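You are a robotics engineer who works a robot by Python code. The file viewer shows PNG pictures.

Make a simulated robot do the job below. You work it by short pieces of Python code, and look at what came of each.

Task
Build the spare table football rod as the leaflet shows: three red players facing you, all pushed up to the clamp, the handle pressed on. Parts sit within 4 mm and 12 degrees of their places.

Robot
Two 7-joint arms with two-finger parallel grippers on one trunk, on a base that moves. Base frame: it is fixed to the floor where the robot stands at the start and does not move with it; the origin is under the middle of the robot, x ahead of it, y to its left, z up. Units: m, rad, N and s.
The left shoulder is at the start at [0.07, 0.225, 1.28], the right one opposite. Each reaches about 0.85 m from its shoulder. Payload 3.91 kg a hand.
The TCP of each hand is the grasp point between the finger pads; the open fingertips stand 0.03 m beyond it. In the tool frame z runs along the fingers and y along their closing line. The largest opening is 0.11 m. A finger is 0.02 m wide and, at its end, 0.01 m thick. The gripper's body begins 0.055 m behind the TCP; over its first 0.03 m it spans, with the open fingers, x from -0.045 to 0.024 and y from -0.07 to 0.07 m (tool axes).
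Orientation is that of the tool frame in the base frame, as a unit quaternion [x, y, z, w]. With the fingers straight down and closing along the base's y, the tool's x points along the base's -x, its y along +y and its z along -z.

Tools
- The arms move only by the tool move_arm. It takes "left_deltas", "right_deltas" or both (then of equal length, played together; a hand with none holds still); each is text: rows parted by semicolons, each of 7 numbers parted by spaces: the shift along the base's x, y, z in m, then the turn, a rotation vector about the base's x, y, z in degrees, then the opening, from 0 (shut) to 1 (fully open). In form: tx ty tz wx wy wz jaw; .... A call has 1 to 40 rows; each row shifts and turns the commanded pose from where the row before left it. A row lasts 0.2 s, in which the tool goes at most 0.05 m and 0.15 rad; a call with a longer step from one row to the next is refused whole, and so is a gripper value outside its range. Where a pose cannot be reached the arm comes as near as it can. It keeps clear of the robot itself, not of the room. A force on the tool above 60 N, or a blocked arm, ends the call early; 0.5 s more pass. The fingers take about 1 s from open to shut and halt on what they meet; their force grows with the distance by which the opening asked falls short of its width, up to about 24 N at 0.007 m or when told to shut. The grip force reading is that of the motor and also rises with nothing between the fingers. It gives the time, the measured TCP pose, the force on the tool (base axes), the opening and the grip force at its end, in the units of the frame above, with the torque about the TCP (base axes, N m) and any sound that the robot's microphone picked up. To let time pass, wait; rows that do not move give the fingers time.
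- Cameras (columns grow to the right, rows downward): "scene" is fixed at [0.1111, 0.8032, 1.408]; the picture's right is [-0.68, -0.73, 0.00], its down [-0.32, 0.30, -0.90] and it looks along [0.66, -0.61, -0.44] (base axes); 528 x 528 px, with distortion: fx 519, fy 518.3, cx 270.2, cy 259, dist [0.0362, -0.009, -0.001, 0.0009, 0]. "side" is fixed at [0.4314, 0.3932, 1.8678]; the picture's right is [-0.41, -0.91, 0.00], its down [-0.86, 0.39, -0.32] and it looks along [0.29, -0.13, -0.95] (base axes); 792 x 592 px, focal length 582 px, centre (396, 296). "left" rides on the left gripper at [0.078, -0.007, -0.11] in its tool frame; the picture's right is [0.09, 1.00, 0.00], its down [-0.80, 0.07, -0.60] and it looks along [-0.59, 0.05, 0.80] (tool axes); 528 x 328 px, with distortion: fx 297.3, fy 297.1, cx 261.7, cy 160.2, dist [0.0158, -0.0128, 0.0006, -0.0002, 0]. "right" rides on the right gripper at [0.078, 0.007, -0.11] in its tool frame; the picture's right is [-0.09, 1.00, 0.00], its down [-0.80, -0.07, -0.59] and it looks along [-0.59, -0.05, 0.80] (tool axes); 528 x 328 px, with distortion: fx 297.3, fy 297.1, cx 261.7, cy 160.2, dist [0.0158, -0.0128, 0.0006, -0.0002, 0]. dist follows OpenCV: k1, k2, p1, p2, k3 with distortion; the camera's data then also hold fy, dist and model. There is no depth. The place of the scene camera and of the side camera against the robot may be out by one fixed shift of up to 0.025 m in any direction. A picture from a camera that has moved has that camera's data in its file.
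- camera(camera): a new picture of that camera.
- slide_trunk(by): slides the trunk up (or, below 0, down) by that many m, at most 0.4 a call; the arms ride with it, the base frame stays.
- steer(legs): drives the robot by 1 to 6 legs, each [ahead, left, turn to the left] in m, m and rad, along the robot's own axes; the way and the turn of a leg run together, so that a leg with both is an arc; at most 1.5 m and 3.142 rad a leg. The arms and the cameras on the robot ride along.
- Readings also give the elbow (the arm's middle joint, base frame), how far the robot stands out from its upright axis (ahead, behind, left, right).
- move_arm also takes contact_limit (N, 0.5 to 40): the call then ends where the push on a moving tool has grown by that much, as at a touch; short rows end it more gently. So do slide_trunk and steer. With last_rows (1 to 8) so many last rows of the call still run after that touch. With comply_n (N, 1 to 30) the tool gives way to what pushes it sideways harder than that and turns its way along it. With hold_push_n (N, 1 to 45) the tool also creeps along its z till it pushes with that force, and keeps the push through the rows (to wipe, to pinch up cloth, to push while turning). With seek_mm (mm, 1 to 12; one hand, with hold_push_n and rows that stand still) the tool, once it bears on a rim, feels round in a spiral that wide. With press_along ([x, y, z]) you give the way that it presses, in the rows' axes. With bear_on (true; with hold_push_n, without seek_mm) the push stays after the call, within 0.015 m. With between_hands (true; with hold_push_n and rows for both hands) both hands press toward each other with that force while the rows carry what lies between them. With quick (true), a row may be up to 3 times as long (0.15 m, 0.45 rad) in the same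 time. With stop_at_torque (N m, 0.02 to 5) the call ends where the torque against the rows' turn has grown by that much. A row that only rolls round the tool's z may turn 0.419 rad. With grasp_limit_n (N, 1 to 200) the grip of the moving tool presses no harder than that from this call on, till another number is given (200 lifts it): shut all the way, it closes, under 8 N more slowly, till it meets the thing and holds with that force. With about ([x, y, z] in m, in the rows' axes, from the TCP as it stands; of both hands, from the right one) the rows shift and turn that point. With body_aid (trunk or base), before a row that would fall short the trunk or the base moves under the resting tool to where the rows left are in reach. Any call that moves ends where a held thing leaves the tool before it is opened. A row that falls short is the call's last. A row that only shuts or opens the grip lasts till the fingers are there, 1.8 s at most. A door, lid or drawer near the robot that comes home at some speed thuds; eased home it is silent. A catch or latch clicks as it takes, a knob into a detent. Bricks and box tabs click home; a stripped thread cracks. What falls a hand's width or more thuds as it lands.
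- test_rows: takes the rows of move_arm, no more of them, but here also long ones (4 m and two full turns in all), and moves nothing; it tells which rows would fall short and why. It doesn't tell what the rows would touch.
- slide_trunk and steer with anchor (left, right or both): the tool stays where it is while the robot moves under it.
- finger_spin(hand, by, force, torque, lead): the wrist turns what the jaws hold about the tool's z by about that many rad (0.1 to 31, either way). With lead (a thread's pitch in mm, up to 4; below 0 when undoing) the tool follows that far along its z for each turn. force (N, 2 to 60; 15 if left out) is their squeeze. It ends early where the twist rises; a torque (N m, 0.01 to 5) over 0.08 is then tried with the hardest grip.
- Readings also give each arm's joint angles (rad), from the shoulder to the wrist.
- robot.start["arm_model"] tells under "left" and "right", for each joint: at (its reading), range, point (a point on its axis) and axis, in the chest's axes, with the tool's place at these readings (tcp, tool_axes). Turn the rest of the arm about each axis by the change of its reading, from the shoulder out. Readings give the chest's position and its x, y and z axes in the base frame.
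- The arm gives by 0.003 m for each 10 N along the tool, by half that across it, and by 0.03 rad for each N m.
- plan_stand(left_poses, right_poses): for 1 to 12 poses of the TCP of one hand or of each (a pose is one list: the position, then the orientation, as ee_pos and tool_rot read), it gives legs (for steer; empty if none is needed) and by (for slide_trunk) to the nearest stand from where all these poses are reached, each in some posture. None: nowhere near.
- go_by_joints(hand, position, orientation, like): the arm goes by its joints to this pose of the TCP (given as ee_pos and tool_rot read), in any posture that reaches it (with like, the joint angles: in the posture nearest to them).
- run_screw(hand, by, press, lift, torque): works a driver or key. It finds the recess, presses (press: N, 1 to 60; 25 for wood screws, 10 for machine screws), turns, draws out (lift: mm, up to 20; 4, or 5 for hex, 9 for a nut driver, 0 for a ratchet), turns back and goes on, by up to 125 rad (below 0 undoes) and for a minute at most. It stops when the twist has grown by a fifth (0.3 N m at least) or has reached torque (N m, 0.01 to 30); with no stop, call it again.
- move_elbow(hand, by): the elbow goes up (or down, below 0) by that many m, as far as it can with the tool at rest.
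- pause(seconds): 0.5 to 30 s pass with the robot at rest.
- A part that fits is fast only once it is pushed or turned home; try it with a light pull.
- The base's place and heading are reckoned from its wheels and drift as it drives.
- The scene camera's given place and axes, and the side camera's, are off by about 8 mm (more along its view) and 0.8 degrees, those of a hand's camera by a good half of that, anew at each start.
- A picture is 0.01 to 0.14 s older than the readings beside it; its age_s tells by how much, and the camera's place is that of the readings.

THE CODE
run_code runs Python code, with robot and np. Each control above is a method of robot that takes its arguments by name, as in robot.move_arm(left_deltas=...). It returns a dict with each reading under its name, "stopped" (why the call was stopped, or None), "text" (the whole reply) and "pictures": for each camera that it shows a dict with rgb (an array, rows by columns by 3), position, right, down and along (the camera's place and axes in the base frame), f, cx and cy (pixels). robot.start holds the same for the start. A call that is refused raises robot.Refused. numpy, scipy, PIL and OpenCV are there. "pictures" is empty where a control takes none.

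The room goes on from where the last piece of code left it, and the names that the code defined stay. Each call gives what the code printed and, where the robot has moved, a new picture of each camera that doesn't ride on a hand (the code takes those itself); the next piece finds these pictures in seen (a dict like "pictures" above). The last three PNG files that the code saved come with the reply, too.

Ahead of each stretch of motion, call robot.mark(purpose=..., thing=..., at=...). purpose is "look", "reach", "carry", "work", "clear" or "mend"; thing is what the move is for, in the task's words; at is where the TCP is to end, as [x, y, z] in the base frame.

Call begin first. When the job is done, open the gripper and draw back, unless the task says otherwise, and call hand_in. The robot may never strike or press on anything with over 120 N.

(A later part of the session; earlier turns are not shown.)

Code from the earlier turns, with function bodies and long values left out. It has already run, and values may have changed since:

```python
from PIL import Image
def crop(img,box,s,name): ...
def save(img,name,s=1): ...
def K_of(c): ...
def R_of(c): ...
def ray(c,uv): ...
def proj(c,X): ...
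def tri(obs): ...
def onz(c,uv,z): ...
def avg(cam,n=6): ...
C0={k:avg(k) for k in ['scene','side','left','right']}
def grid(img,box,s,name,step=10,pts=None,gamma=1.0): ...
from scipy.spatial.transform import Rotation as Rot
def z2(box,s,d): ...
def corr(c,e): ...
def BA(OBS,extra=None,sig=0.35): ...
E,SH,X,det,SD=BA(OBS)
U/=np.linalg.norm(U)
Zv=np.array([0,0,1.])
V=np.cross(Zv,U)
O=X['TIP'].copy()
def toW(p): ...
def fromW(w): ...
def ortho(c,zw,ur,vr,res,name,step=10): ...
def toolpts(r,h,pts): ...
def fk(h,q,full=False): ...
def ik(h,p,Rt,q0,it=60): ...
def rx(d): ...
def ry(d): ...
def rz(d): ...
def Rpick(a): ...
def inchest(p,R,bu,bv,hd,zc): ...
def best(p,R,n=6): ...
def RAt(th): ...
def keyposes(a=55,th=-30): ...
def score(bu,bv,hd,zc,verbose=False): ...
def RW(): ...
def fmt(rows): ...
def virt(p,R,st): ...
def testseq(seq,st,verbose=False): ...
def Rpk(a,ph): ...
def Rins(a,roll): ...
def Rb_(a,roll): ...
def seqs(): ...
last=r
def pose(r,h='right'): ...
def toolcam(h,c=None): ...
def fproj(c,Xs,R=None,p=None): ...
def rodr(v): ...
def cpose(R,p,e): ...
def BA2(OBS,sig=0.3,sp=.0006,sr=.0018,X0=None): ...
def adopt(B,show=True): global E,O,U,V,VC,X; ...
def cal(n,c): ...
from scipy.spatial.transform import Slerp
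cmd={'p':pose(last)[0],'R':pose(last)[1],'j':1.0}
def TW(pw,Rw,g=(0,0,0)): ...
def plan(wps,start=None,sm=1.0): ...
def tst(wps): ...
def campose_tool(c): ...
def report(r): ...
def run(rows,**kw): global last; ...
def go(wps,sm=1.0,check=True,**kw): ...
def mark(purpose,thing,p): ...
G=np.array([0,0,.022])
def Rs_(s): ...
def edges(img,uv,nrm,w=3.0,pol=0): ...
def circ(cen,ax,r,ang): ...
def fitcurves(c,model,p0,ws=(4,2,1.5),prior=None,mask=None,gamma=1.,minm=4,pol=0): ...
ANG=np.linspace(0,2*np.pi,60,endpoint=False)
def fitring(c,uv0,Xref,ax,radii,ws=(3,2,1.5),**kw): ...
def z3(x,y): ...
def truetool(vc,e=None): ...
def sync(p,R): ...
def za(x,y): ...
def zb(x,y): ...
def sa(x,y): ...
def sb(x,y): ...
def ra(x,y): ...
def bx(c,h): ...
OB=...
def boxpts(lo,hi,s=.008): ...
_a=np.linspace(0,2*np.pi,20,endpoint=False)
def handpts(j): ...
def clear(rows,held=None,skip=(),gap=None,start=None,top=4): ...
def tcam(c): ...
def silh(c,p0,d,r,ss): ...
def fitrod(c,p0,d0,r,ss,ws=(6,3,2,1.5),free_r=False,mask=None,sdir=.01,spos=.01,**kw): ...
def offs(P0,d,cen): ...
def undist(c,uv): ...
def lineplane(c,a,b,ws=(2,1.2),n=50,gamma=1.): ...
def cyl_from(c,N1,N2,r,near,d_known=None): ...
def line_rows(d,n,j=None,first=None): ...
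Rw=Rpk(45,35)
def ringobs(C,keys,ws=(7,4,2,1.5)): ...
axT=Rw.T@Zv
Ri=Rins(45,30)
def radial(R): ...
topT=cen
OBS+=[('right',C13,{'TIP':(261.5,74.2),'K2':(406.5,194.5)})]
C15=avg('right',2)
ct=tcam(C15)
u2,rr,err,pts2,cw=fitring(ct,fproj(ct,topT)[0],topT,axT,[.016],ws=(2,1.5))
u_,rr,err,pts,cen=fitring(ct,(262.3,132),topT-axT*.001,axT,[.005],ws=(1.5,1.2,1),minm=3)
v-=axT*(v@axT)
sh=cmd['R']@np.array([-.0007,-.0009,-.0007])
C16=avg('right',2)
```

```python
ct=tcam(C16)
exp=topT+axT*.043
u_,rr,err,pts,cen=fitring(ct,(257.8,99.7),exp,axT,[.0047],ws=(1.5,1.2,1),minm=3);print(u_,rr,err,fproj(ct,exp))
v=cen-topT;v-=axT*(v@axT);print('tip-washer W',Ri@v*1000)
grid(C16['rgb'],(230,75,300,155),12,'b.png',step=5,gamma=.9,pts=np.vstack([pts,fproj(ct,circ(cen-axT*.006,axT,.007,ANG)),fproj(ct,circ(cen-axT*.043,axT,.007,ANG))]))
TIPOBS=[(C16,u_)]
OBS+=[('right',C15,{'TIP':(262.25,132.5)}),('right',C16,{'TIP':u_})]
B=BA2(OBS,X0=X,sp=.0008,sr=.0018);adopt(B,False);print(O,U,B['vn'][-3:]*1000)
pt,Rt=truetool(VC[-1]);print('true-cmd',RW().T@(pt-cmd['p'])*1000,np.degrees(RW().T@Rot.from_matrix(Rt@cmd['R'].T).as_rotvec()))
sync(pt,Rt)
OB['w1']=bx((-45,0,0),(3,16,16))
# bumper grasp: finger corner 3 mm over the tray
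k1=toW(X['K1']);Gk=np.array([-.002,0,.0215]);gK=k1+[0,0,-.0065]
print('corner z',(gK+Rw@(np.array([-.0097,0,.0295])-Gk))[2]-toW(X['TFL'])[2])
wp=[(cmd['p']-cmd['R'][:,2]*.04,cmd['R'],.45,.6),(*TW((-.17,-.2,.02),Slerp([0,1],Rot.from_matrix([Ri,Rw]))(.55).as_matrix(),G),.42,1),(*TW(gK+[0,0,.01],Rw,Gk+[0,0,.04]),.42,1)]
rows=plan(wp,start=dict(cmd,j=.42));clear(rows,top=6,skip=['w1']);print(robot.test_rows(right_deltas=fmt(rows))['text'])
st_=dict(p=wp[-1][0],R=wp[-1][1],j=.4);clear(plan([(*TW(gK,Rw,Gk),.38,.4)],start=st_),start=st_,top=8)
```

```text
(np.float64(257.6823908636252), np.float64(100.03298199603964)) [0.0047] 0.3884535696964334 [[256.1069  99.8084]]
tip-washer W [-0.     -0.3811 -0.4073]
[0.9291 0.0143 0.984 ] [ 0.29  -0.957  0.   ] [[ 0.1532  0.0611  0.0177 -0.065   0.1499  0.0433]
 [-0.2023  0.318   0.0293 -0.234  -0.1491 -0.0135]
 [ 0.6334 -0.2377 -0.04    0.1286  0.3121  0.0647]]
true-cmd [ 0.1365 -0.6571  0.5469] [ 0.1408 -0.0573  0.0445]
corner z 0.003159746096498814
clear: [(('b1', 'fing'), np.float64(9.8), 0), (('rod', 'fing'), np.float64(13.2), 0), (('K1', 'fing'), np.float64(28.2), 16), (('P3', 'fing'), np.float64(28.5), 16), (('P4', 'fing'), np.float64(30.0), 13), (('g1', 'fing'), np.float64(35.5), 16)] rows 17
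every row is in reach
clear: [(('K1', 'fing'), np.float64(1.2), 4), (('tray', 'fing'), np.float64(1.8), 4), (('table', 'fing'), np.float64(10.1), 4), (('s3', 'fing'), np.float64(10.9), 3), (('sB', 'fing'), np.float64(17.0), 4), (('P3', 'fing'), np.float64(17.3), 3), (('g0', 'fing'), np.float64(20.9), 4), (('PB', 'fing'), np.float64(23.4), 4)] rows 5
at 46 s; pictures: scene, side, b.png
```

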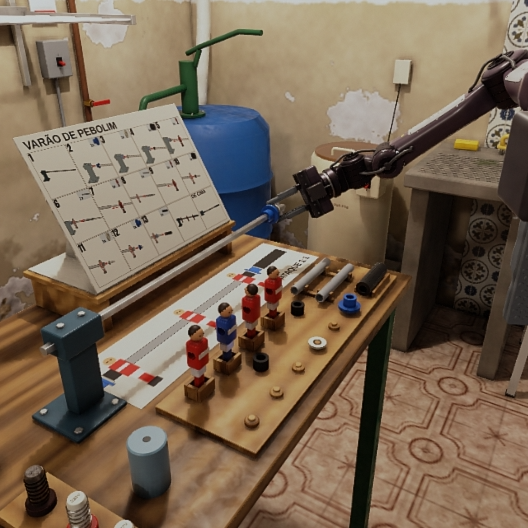

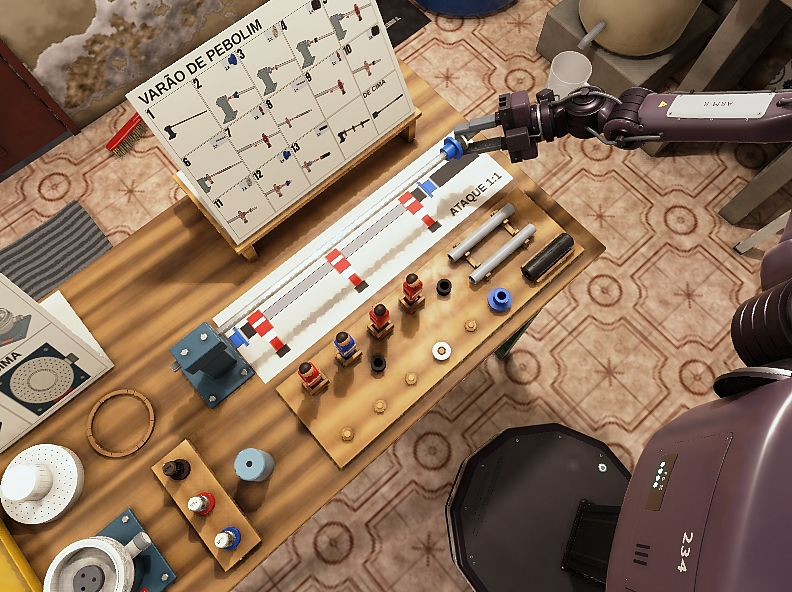

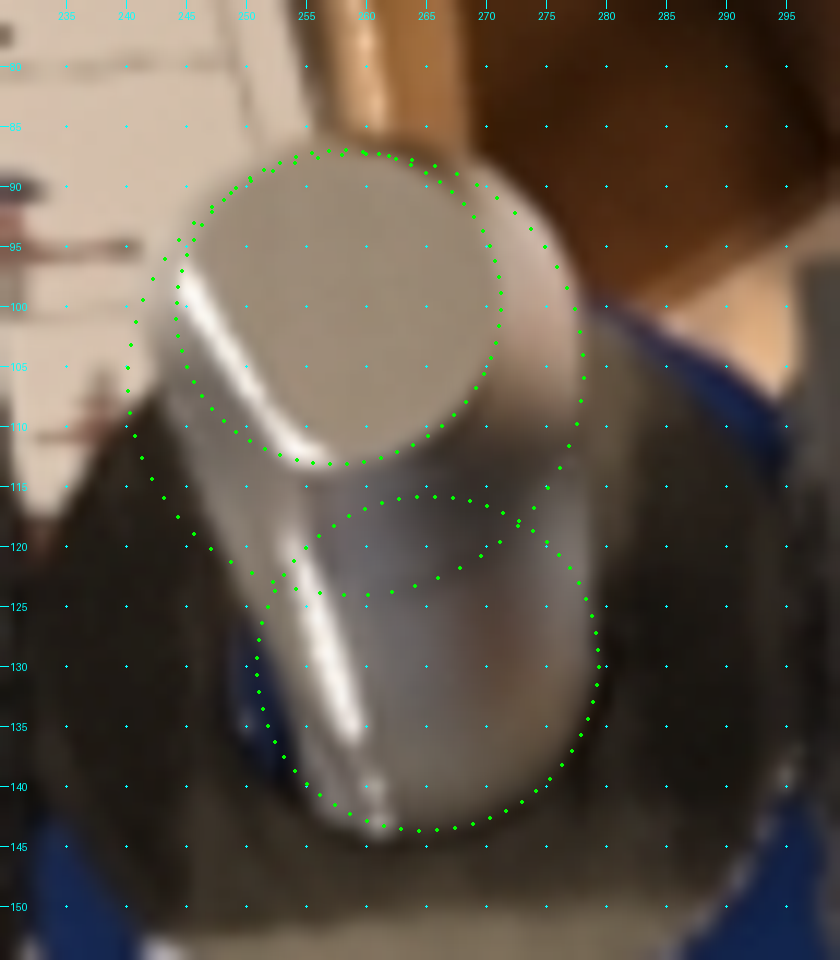

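```python
mark('clear','first washer',wp[0][0])
r=run([np.r_[0,0,0,0,0,0,.41]])
mark('reach','first bumper',TW(gK,Rw,Gk)[0])
r=run(plan(wp))
C17=avg('right',2)
o,allp=ringobs(C17,['K1'],ws=(4,2,1.5))
grid(C17['rgb'],(0,0,528,230),3,'a.png',step=20,pts=list(fproj(cal('right',C17),np.array(list(X.values()))))+allp,gamma=.8)
```

```text
t 46.5 stop None err [0.  0.2 0.5] [-0.27 -0.02  0.48] W [-24.7 -11.2   7.7] F [-0.2  0.7 -0.1] T [0.   0.01 0.03] gap 0.0451 0.1 q [ 1.63  1.67 -2.31  1.54  0.27  0.51  0.19]
    ["right joints allow a turn about the tool's z of: [2.793, -3.142]"]
t 51.0 stop None err [-1.2 -0.6 -0.6] [-0.56 -0.14 -0.3 ] W [-379.1 -219.3  -57. ] F [ 0.3 -0.2  0.8] T [-0.02 -0.02  0.  ] gap 0.0468 0.1 q [ 1.21  0.88 -1.82  2.12 -0.42 -1.03 -1.13]
    ["right joints allow a turn about the tool's z of: [5.934, -2.618]"]
K1 [ 7.1 -0.2] [0.0101 0.0115] 0.55
at 51 s; pictures: scene, side, a.png
```

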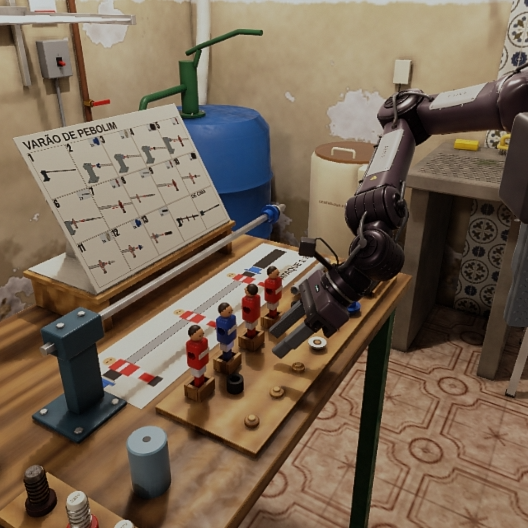

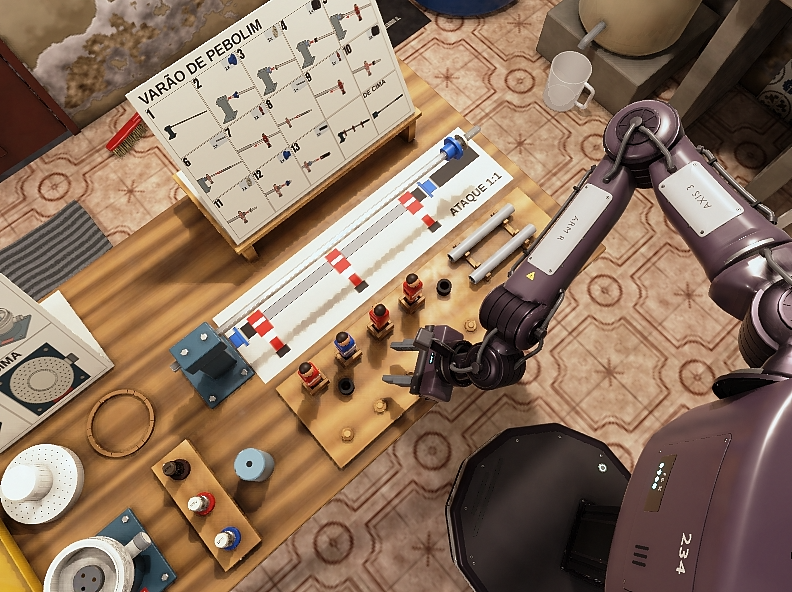

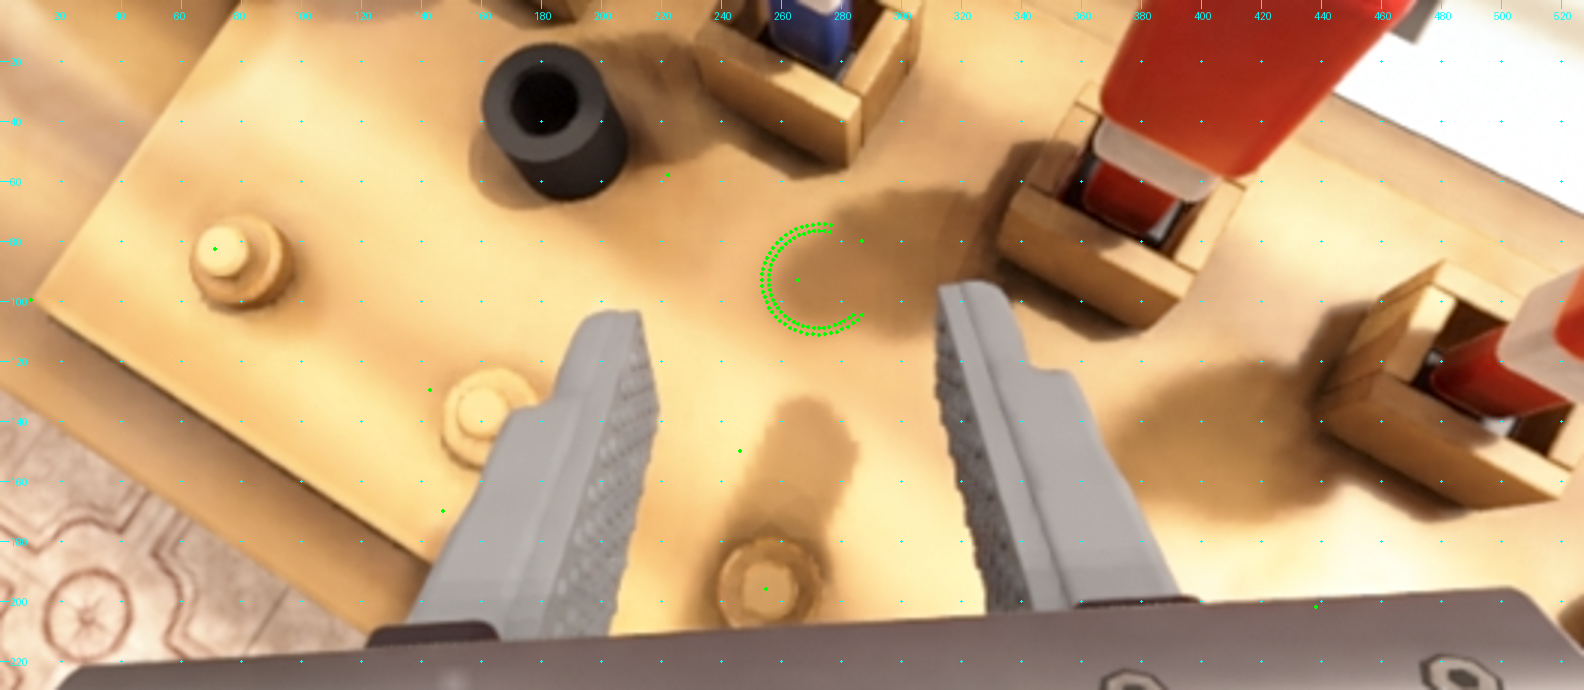

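```python
S1=avg('side',3);N1_=avg('scene',3)
a=grid(C0['side']['rgb'],(270,180,600,480),2.4,None,step=0);b=grid(S1['rgb'],(270,180,600,480),2.4,None,step=0)
w=Image.new('RGB',(a.width*2,a.height));w.paste(a,(0,0));w.paste(b,(a.width,0));w.save('a.png')
a=grid(C0['scene']['rgb'],(150,250,400,460),3.1,None,step=0,gamma=.8);b=grid(N1_['rgb'],(150,250,400,460),3.1,None,step=0,gamma=.8)
w=Image.new('RGB',(a.width*2,a.height));w.paste(a,(0,0));w.paste(b,(a.width,0));w.save('b.png')
c=cal('right',C17)
u_,rr,err,pts,cen=fitring(c,z3(546,102),X['K1'],Zv,[.008,.0135],ws=(3,2,1.5));print(u_,rr,err,toW(cen)*1000,toW(X['K1'])*1000)
print(last['text'])
```

```text
(np.float64(180.66901504304204), np.float64(33.401675816153755)) [0.0077 0.0134] 0.16172791589268984 [-468.7589 -177.8884 -104.7696] [-401.9616 -184.2404 -104.7696]
clock: 51.0
left_ee_pos: [0.1605, 0.5802, 1.2724]
left_tool_rot: [-0.36, 0.933, -0.002, 0.0]
left_wrist_force: [0.6, -0.3, -0.1]
left_torque: [-0.03, 0.0, -0.01]
left_finger_gap: 0.1099
left_grip_force: 0.0
left_joint angles: [0.337, 2.471, -0.017, 2.068, -1.449, 0.932, 1.957]
left_elbow: [-0.0759, 0.3865, 1.5109]
right_ee_pos: [0.6093, 0.3135, 0.927]
right_tool_rot: [0.834, 0.402, 0.34, -0.166]
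right_wrist_force: [-0.1, -0.3, 0.8]
right_torque: [-0.02, 0.01, 0.0]
right_finger_gap: 0.0468
right_grip_force: 0.1
right_joint angles: [1.208, 0.88, -1.824, 2.124, -0.421, -1.03, -1.127]
right_elbow: [0.6851, -0.0758, 1.2089]
right joints allow a turn about the tool's z of: [5.934, -2.618]
trunk travel left (down, up): [-0.78, 0.16]
robot x, y, heading: [0.1948, 0.0729, 0.736]
stands out: [0.501, 0.265, 0.488, 0.513]
chest position: [0.1964, 0.0776, 1.2851]
chest axes: [[0.7409, 0.6716, -0.0028], [-0.6716, 0.7409, -0.0005], [0.0017, 0.0023, 1.0]]
at 51 s; pictures: a.png, b.png
```

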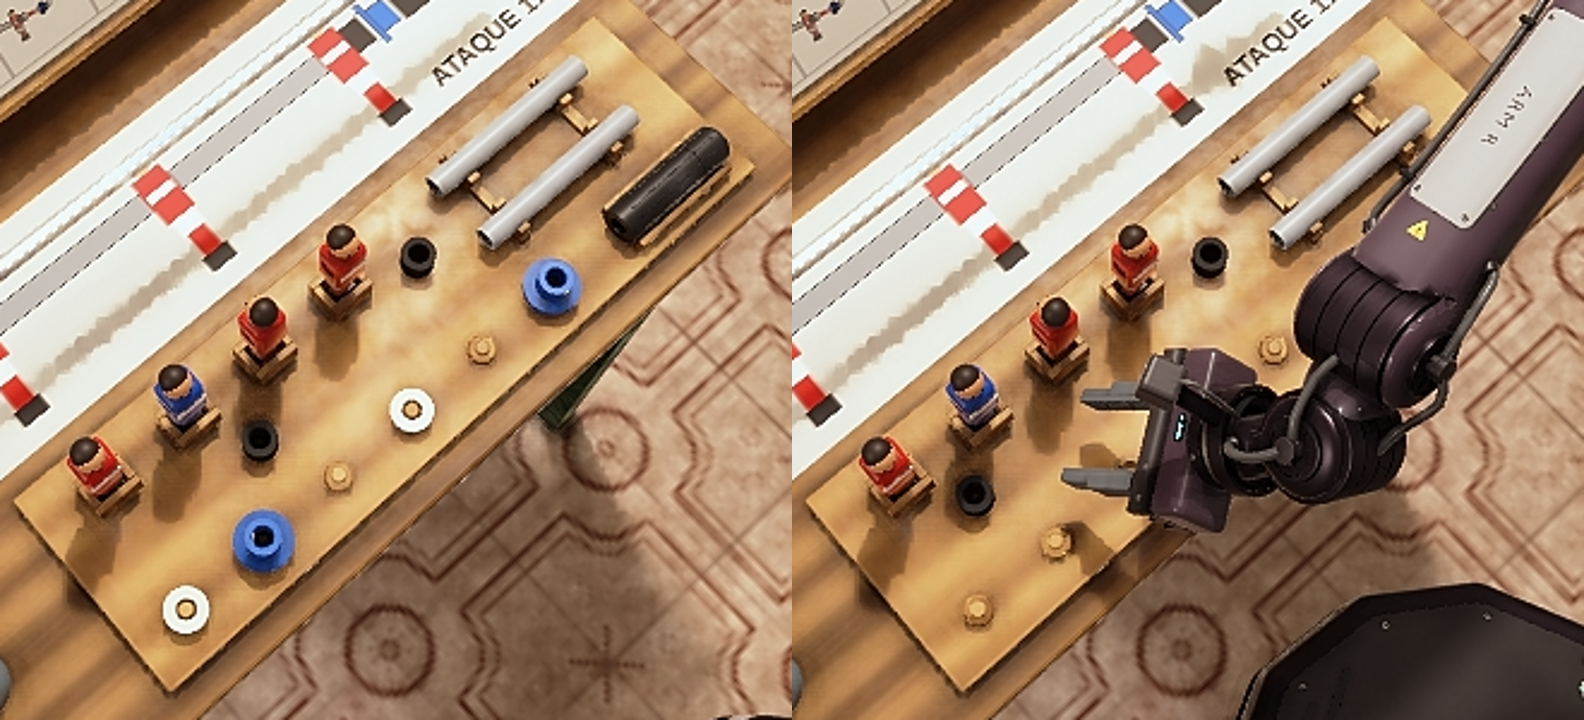

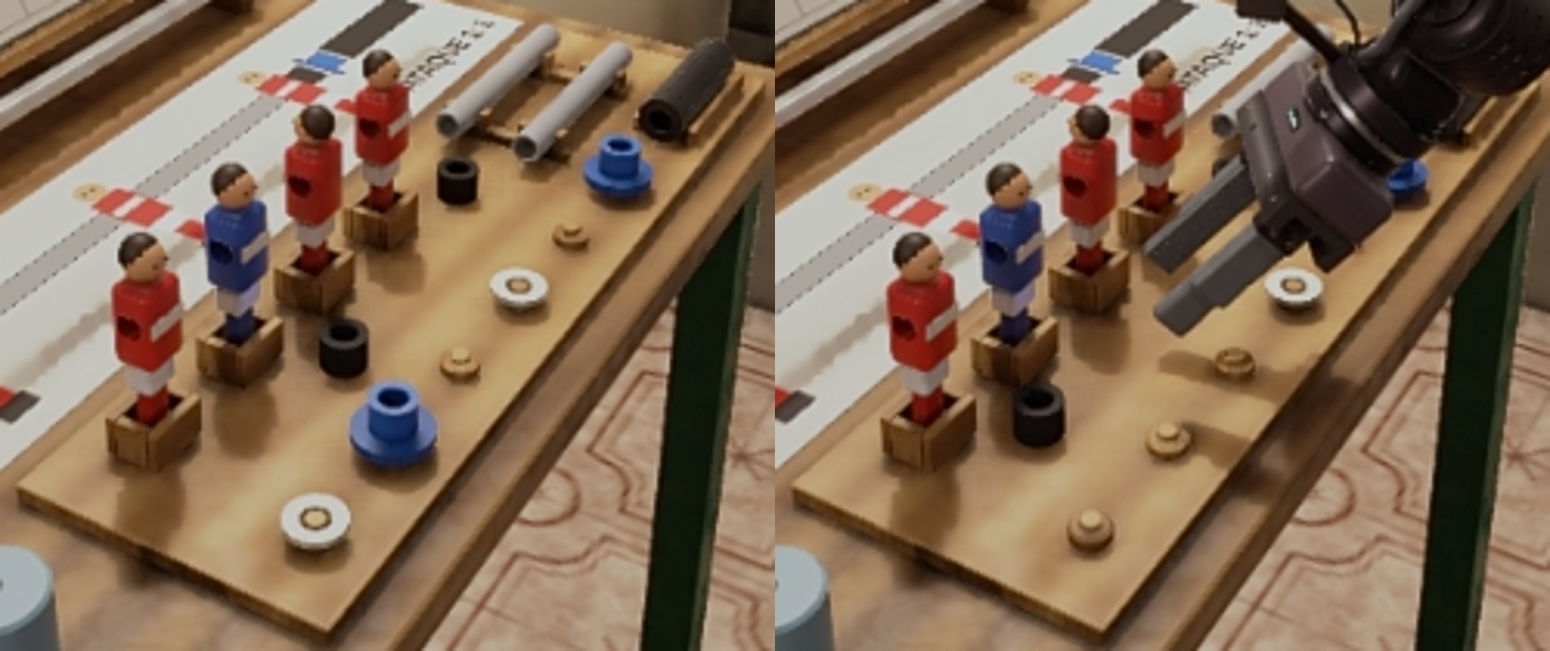

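```python
X['K1b']=cen
OBS+=[('right',C17,{'G1':z3(768,589),'TFL':z3(38,299)})]
B=BA2(OBS,X0=X,sp=.0008,sr=.0018);adopt(B,False);print(B['det'][-3],B['vn'][-1]*1000)
c=VC[-1];K1b=onz(c,u_,X['K1'][2]);k1=toW(K1b);print(k1*1000)
ztr=X['TFL'][2]
for uv in((848,167),(1141,329),(1560,499)): print(toW(onz(c,z3(*uv),ztr))*1000)
print(toW(X['TFL'])*1000)
pt,Rt=truetool(c);print('true-cmd',RW().T@(pt-cmd['p'])*1000);sync(pt,Rt)
OB.pop('K1');gK=k1+[0,0,-.0065]
for ph in(10,20,35):
    Rk=Rpk(45,ph)
    wp=[(*TW(gK+[0,0,.006],Rk,Gk+[0,0,.035]),.38,.8)]
    wp2=wp+[(*TW(gK,Rk,Gk),.36,.4)]
    clear(plan(wp2),top=6);print(ph,tst(wp2+[TW(gK+[0,-.01,.04],Rk,Gk),TW((.03,0,0),Ri,Gk)]))
```

```text
('right', {'G1': [0.0, -0.1], 'TFL': [-0.1, 0.1]}) [-0.297   0.0097 -0.4437 -0.0005 -0.9004 -0.8398]
[-469.6864 -178.2107 -104.9605]
[-411.8277 -150.0673 -125.8665]
[-337.2442 -150.7132 -125.8665]
[-248.2628 -140.1656 -125.8665]
[-563.7759 -274.7282 -125.8665]
true-cmd [-0.3114 -1.2599 -0.8583]
clear: [(('tray', 'fing'), np.float64(1.6), 8), (('sB', 'fing'), np.float64(6.8), 8), (('table', 'fing'), np.float64(9.9), 8), (('PB', 'fing'), np.float64(10.8), 8), (('s1', 'fing'), np.float64(15.4), 8), (('P1', 'fing'), np.float64(19.4), 8)] rows 9
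10 every row is in reach
clear: [(('tray', 'fing'), np.float64(1.6), 6), (('sB', 'fing'), np.float64(2.4), 6), (('PB', 'fing'), np.float64(7.4), 6), (('table', 'fing'), np.float64(9.9), 6), (('s1', 'fing'), np.float64(19.4), 6), (('P1', 'fing'), np.float64(23.4), 6)] rows 7
20 every row is in reach
clear: [(('tray', 'fing'), np.float64(1.6), 6), (('sB', 'fing'), np.float64(3.0), 5), (('PB', 'fing'), np.float64(9.3), 5), (('table', 'fing'), np.float64(9.9), 6), (('s1', 'fing'), np.float64(21.4), 6), (('g0', 'fing'), np.float64(24.5), 2)] rows 7
35 every row is in reach
at 51 s; pictures: scene, side
```

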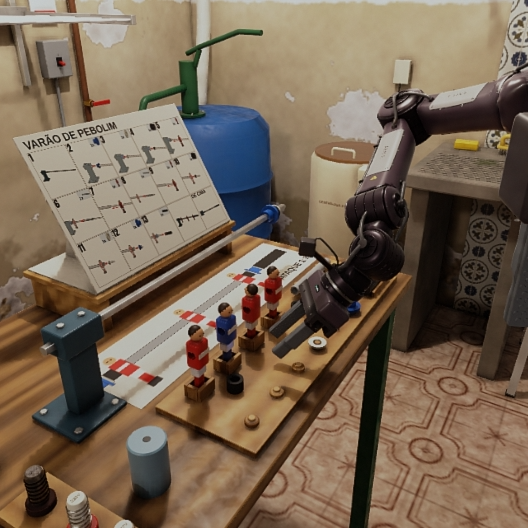

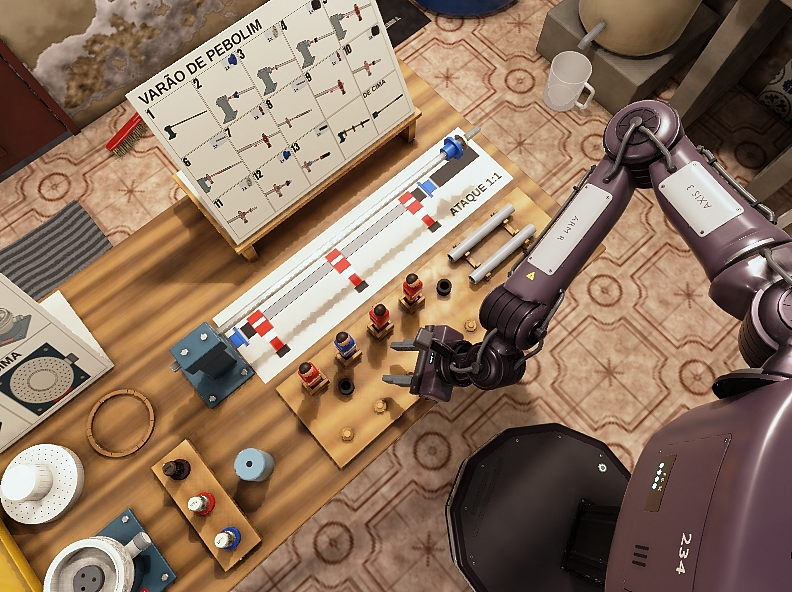

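```python
Rk=Rpk(45,10)
mark('reach','first bumper',TW(gK,Rk,Gk)[0])
r=go([(*TW(gK+[0,0,.006],Rk,Gk+[0,0,.03]),.38,.8)])
def partloc(C,Xref,rad,uv=None,ws=(5,3,2,1.5)):
    """locate a ring on the tray with the depth from the bench model; returns tool pose consistent with it"""
    c=cal('right',C);uv0=fproj(c,Xref)[0]
    u_,rr,err,pts,cen=fitring(c,uv0 if uv is None else uv,Xref,Zv,rad,ws=ws,prior=lambda q:(q[2:]-np.array(rad))/.0003)
    pt,Rt=truetool(c);pt=pt-(cen-Xref)
    print('ring',np.round(u_,1),'pred',uv0.round(1),rr,round(err,2),'true-cmd',(RW().T@(pt-cmd['p'])*1000).round(1))
    return pt,Rt,pts
C18=avg('right',2)
pt,Rt,pts=partloc(C18,K1b,[.0079,.0135])
grid(C18['rgb'],(100,0,430,220),4,'a.png',step=20,pts=pts,gamma=.8)
```

```text
t 52.7 stop None err [-0.9  1.4  1.8] [ 0.45 -0.44  0.17] W [-464.5 -211.2  -65.9] F [ 1.  -1.1 -0.3] T [-0.    0.02  0.  ] gap 0.0426 0.0 q [ 0.76  0.35 -1.21  1.69 -0.96 -1.52 -0.78]
    ["right joints allow a turn about the tool's z of: [5.934, -2.793]"]
ring [263.7 103.1] pred [263.4 103.5] [0.0077 0.0135] 0.2 true-cmd [-0.   0.5  1.4]
at 53 s; pictures: scene, side, a.png
```

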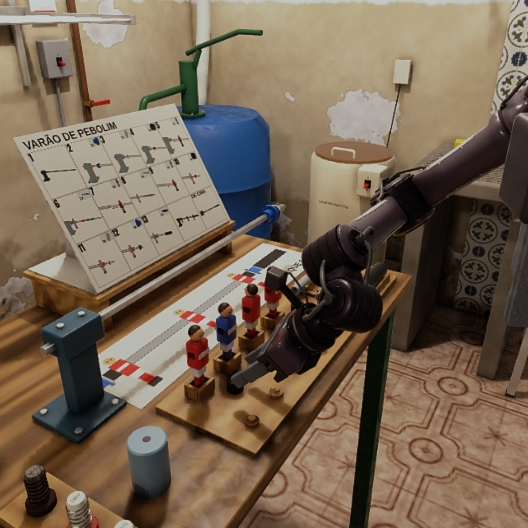

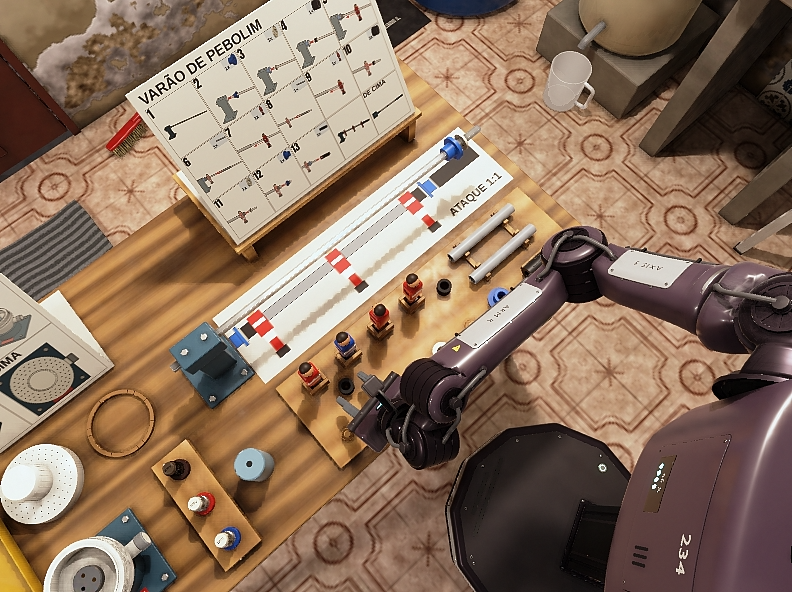

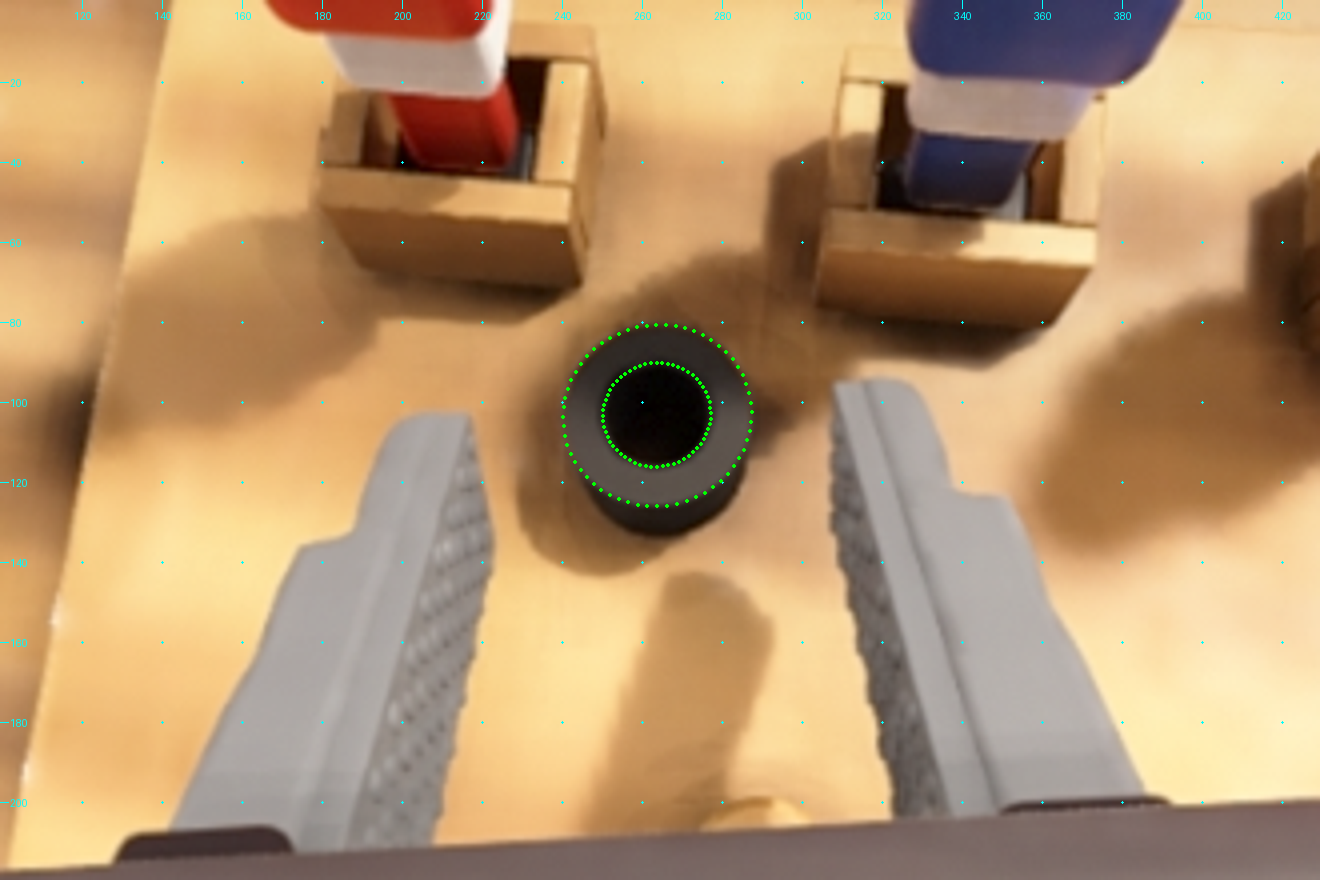

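```python
sync(pt,Rt)
r=go([(*TW(gK+[0,0,.0007],Rk,Gk),.36,.35)],sm=.6)
r=run([np.r_[0,0,0,0,0,0,0]])
C19=avg('right',2);ct=tcam(C19);axT=Rk.T@Zv
topT=Gk+axT*.0058
u_,rr,err,pts,cen=fitring(ct,fproj(ct,topT)[0],topT,axT,[.0078,.0135],ws=(4,2,1.5));print(u_,rr,err,cen,topT);topT=cen
grid(C19['rgb'],(200,70,330,190),7,'a.png',step=10,pts=pts,gamma=.6)
heldK=np.vstack([circ(topT-axT*s,axT,.0135,_a) for s in(0,.01,.02)])
wp=[(cmd['p']+[0,0,.03]-V*.008,cmd['R'],0,.4),(*TW((-.2,-.22,.0),Slerp([0,1],Rot.from_matrix([Rk,Ri]))(.55).as_matrix(),topT),0,1),(*TW(np.array([.04,0,0])+radial(Ri)*.04,Ri,topT),0,1),(*TW(np.array([.032,0,0])+radial(Ri)*.0075,Ri,topT),0,.45)]
rows=plan(wp);clear(rows,heldK,gap=.026,top=7);t=robot.test_rows(right_deltas=fmt(rows))['text'];print(t)
if 0.023<r['right_finger_gap']<.029 and 'every' in t and err<.5:
    mark('carry','first bumper',TW((-.012,0,0),Ri,topT)[0])
    r=run(rows)
    C20=avg('right',3);c=cal('right',C20)
    grid(C20['rgb'],(220,85,310,200),11,'b.png',step=10,gamma=.7,pts=fproj(c,circ(O,U,.0047,ANG[::3])))
```

```text
t 53.8 stop None err [0.1 0.2 0.8] [ 0.07  0.03 -0.03] W [-467.2 -191.6  -93.4] F [ 0.4 -0.2  0.5] T [-0.02  0.01  0.01] gap 0.0397 0.0 q [ 0.89  0.37 -1.4   1.6  -0.85 -1.38 -0.74]
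    ["right joints allow a turn about the tool's z of: [5.76, -3.491]"]
t 54.6 stop None err [0.  0.3 0.9] [ 0.07  0.06 -0.39] W [-467.3 -191.5  -93.3] F [-0.3  0.4  0.6] T [0.01 0.02 0.  ] gap 0.0252 24.2 q [ 0.88  0.36 -1.38  1.6  -0.86 -1.39 -0.74]
    ["right joints allow a turn about the tool's z of: [5.76, -3.491]"]
(np.float64(263.06548169164444), np.float64(124.51895658026379)) [0.0074 0.0135] 0.2571509009654125 [0.0024 0.0001 0.0176] [ 0.0021 -0.      0.0174]
clear: [(('tray', 'held'), np.float64(1.3), 0), (('tray', 'fing'), np.float64(3.8), 0), (('sB', 'fing'), np.float64(8.5), 0), (('table', 'held'), np.float64(9.6), 0), (('rod', 'held'), np.float64(12.0), 18), (('table', 'fing'), np.float64(12.1), 0), (('PB', 'fing'), np.float64(14.0), 0)] rows 19
every row is in reach
t 59.4 stop None err [-2.   0.2 -0.1] [-0.21  0.11 -0.09] W [ 40.8 -18.5  10.8] F [0.  0.  0.3] T [-0.02 -0.04 -0.01] gap 0.0254 24.0 q [ 0.75  1.67 -1.62  1.4   0.55  0.63  0.38]
    ["right joints allow a turn about the tool's z of: [2.618, -3.316]"]
at 59 s; pictures: scene, side, a.png, b.png
```

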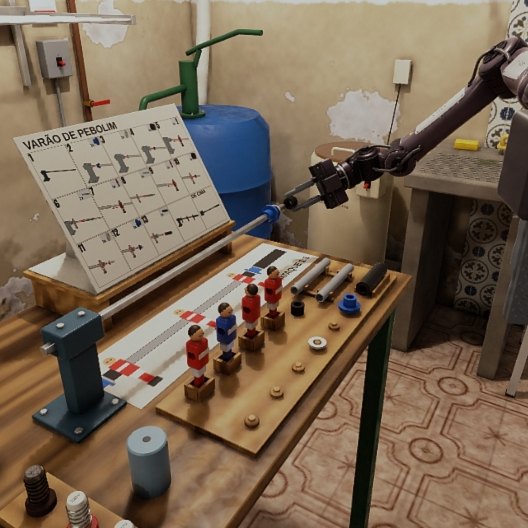

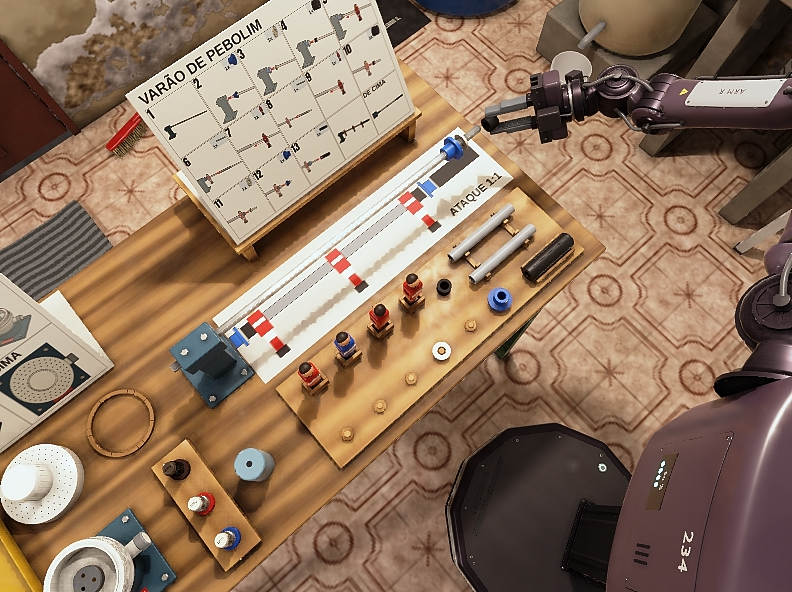

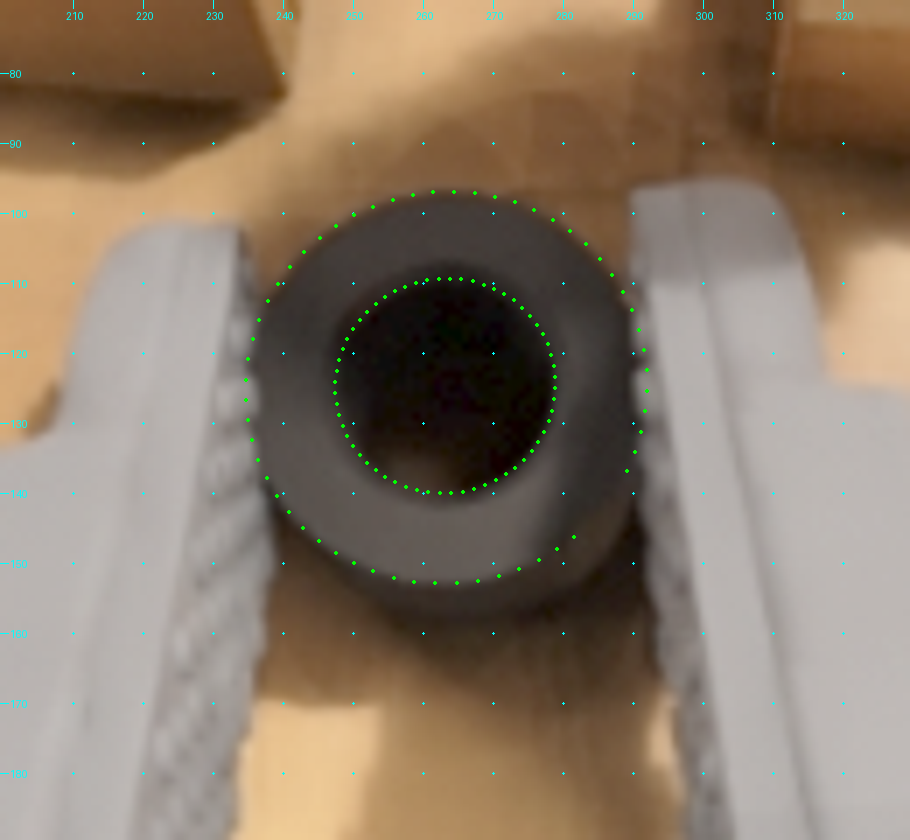

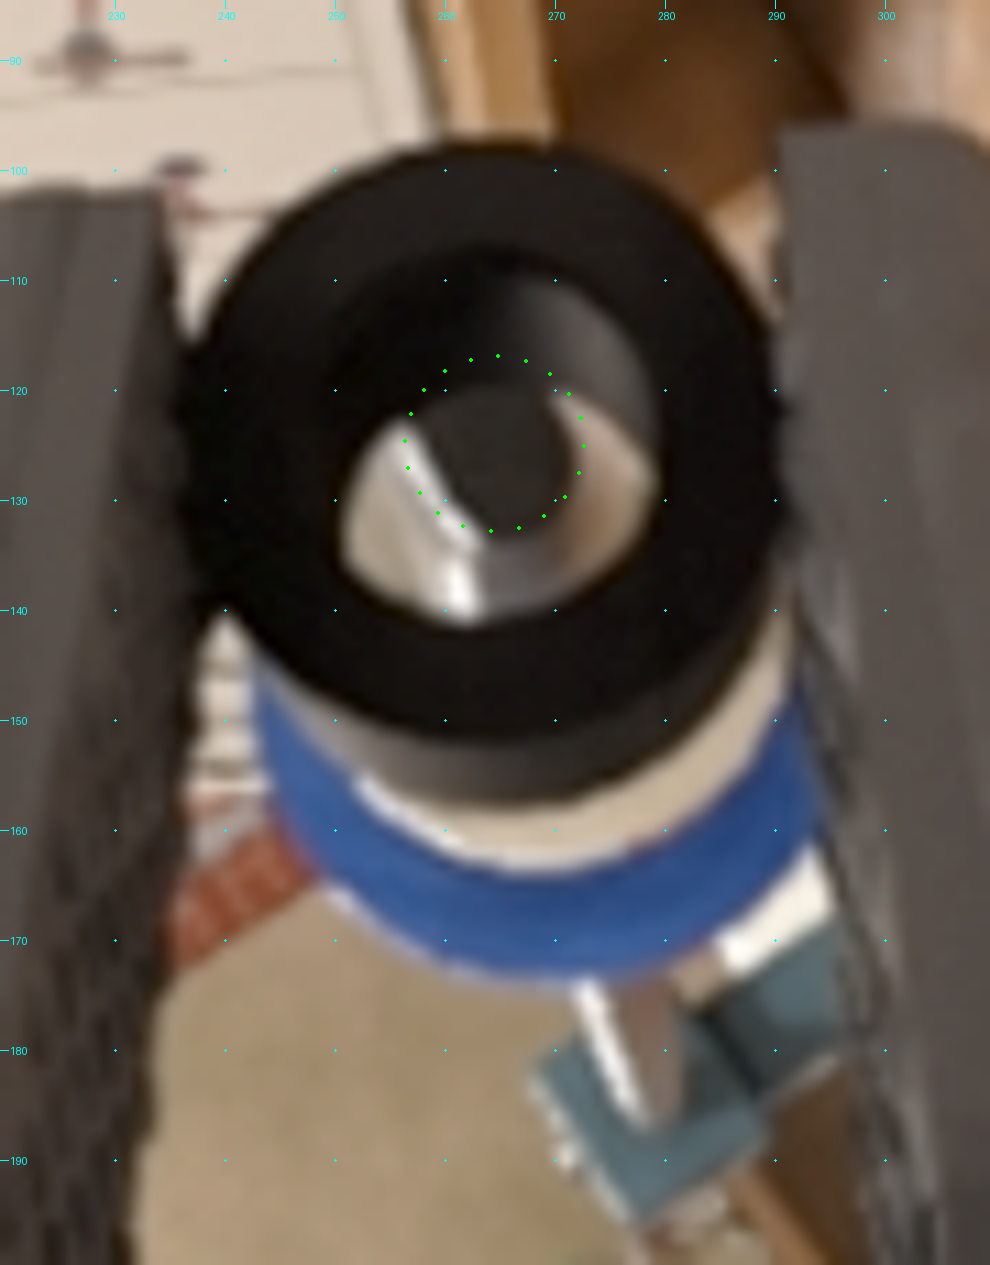

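```python
def tipsync(C,uv):
    c=cal('right',C);o_,v=ray(c,uv);cen=o_+v*((O-o_)@U)/(v@U)
    pt,Rt=truetool(c);pt=pt-(cen-O)
    print('tip seen-pred',(toW(cen)*1000).round(1),'true-cmd',(RW().T@(pt-cmd['p'])*1000).round(1),np.degrees(RW().T@Rot.from_matrix(Rt@cmd['R'].T).as_rotvec()).round(2))
    return pt,Rt
ct=tcam(C20)
u_,rr,err,pts,cen=fitring(ct,fproj(ct,topT)[0],topT,axT,[.0135],ws=(2,1.5),gamma=.6,minm=8);print(u_,rr,err,cen,topT)
pt,Rt=tipsync(C20,(263.6,126.0));sync(pt,Rt)
rows=plan([(*TW((.025,0,0),Ri,topT),0,.12),(*TW((-.020,0,0),Ri,topT),0,.12)],sm=.3)
r=run(rows,contact_limit=10)
C21=avg('right',2)
grid(C21['rgb'],(200,40,330,200),6,'b.png',step=10,gamma=.8)
```

```text
(np.float64(263.32337275210267), np.float64(124.26515591827516)) [0.0132] 0.21500502853473558 [0.0024 0.0003 0.0177] [0.0024 0.0001 0.0176]
tip seen-pred [ 0.  -0.3  0.8] true-cmd [-1.5 -0.4 -1.4] [-0.15  0.2   0.08]
t 62.0 stop None err [2.2 1.9 0.6] [-0.21  0.11 -0.09] W [ -6.9 -10.2   7.8] F [ 0.1 -1.  -0.3] T [ 0.    0.   -0.01] gap 0.0254 24.0 q [ 0.76  1.64 -1.56  1.5   0.44  0.52  0.3 ]
    ["right joints allow a turn about the tool's z of: [2.618, -3.316]"]
at 62 s; pictures: scene, side, b.png
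```

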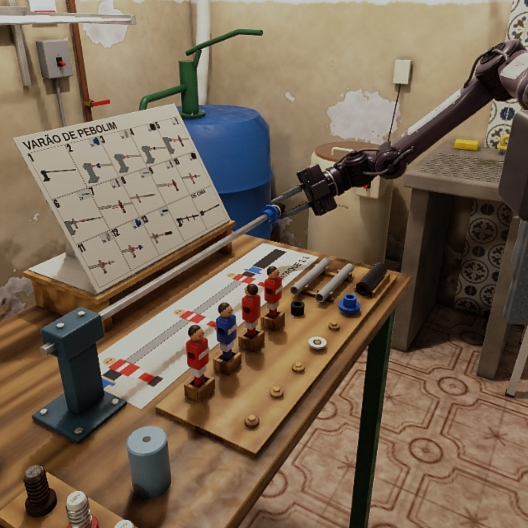

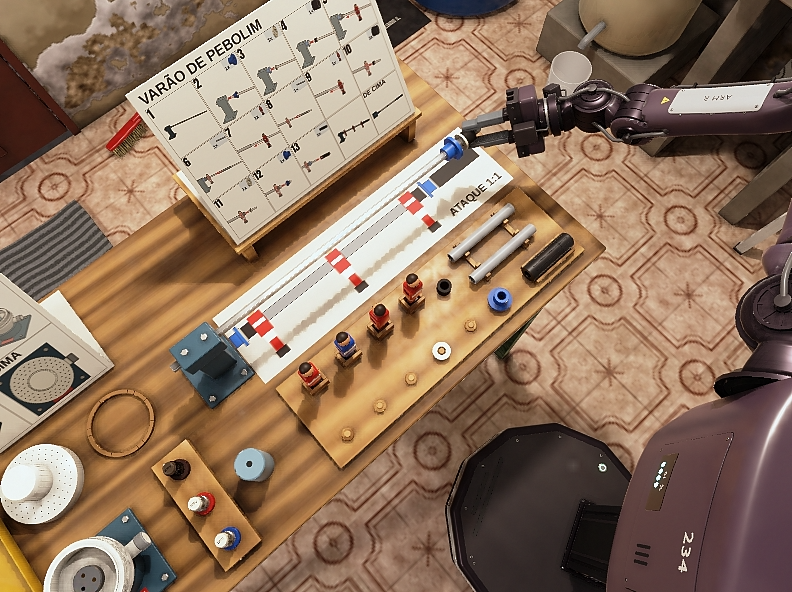

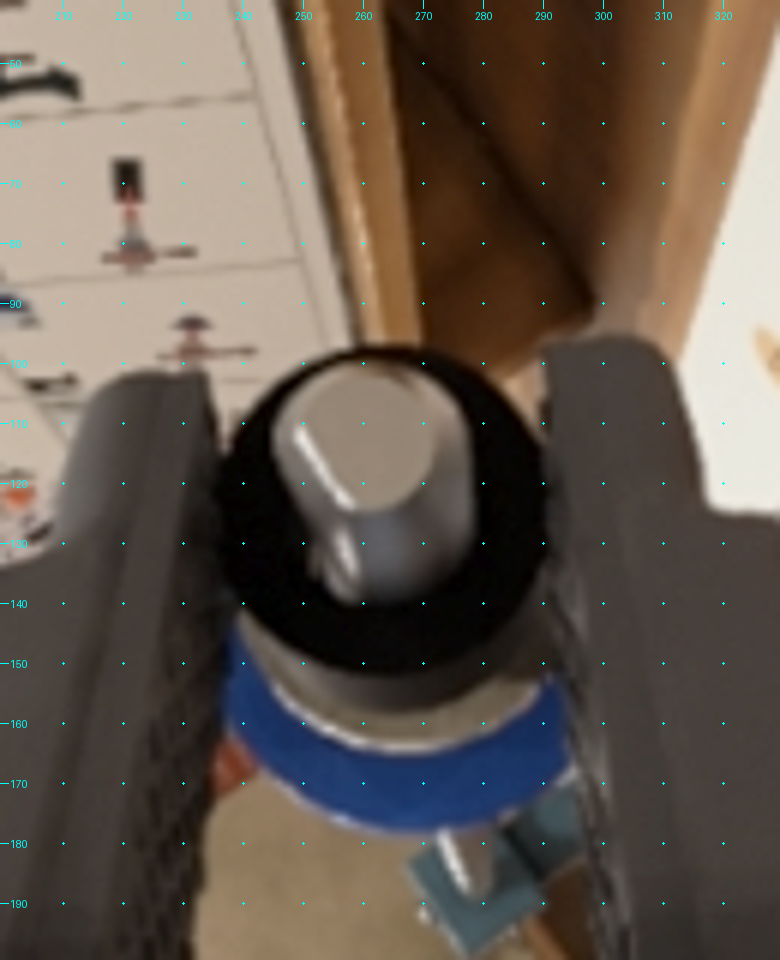

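```python
def reOB():
    global OB_O
    OB_O=O.copy()
dz=-.0012
for k in OB:
    if k not in('rod','b1','w1'): OB[k]=(OB[k][0]+[-.0008,-.0003,dz],OB[k][1])
OB['k1']=bx((-30,0,0),(10,13.5,13.5))
Rq=RAt(-30);Gp=np.array([0,0,.018])
p4=np.array([-.280,-.1353,-.0457]);gP=p4+[.002,0,0]
wp=[(cmd['p']-cmd['R'][:,2]*.04,cmd['R'],.42,.6),(*TW(gP,Rq,Gp+[0,0,.065]),.45,1)]
rows=plan(wp,start=dict(cmd,j=.38));clear(rows,top=6,skip=['k1']);t=robot.test_rows(right_deltas=fmt(rows))['text'];print(t)
print(tst(wp+[TW(gP,Rq,Gp),TW(gP+[0,0,.05],Rq,Gp),TW((.04,0,0),Rq,Gp),TW((-.51,0,0),Rq,Gp),TW((-.51,0,0),Rq,Gp+[0,0,.07]),TW((-.07,-.123,-.05),Rq,Gp)]))
if 'every' in t:
    mark('clear','first bumper',wp[0][0])
    r=run([np.r_[0,0,0,0,0,0,.37]])
    mark('reach','first red player',TW(gP,Rq,Gp)[0])
    r=run(plan(wp))
    C22=avg('right',3);c=cal('right',C22)
    grid(C22['rgb'],(0,0,528,230),3,'a.png',step=20,pts=fproj(c,np.array(list(X.values()))),gamma=.8)
    grid(C22['rgb'],(200,0,330,160),8,'b.png',step=10,gamma=.8,pts=fproj(c,circ(fromW(p4+[.014,0,0]),U,.0075,ANG[::3])))
```

```text
clear: [(('b1', 'fing'), np.float64(1.2), 4), (('w1', 'fing'), np.float64(6.2), 0), (('rod', 'fing'), np.float64(11.4), 0), (('P4', 'fing'), np.float64(13.7), 11), (('rod', 'body'), np.float64(53.9), 0), (('b1', 'body'), np.float64(62.1), 7)] rows 12
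every row is in reach
every row is in reach
t 63.0 stop None err [1.3 1.9 1.2] [-0.31  0.01  0.1 ] W [ -7.9 -10.3   8.4] F [ 0.6 -0.5 -0.9] T [-0.03  0.01  0.  ] gap 0.0403 0.1 q [ 0.76  1.64 -1.56  1.49  0.43  0.52  0.3 ]
    ["right joints allow a turn about the tool's z of: [2.618, -3.316]"]
t 66.6 stop None err [0.8 2.3 2.7] [-0.15 -0.24  0.05] W [-235.7 -133.    28.8] F [ 0.6  0.1 -0.2] T [-0.02 -0.02 -0.01] gap 0.0494 0.1 q [ 1.02  1.27 -1.06  1.85 -1.17  0.14  0.98]
    ["right joints allow a turn about the tool's z of: [2.094, -4.014]"]
at 67 s; pictures: scene, side, a.png, b.png
```

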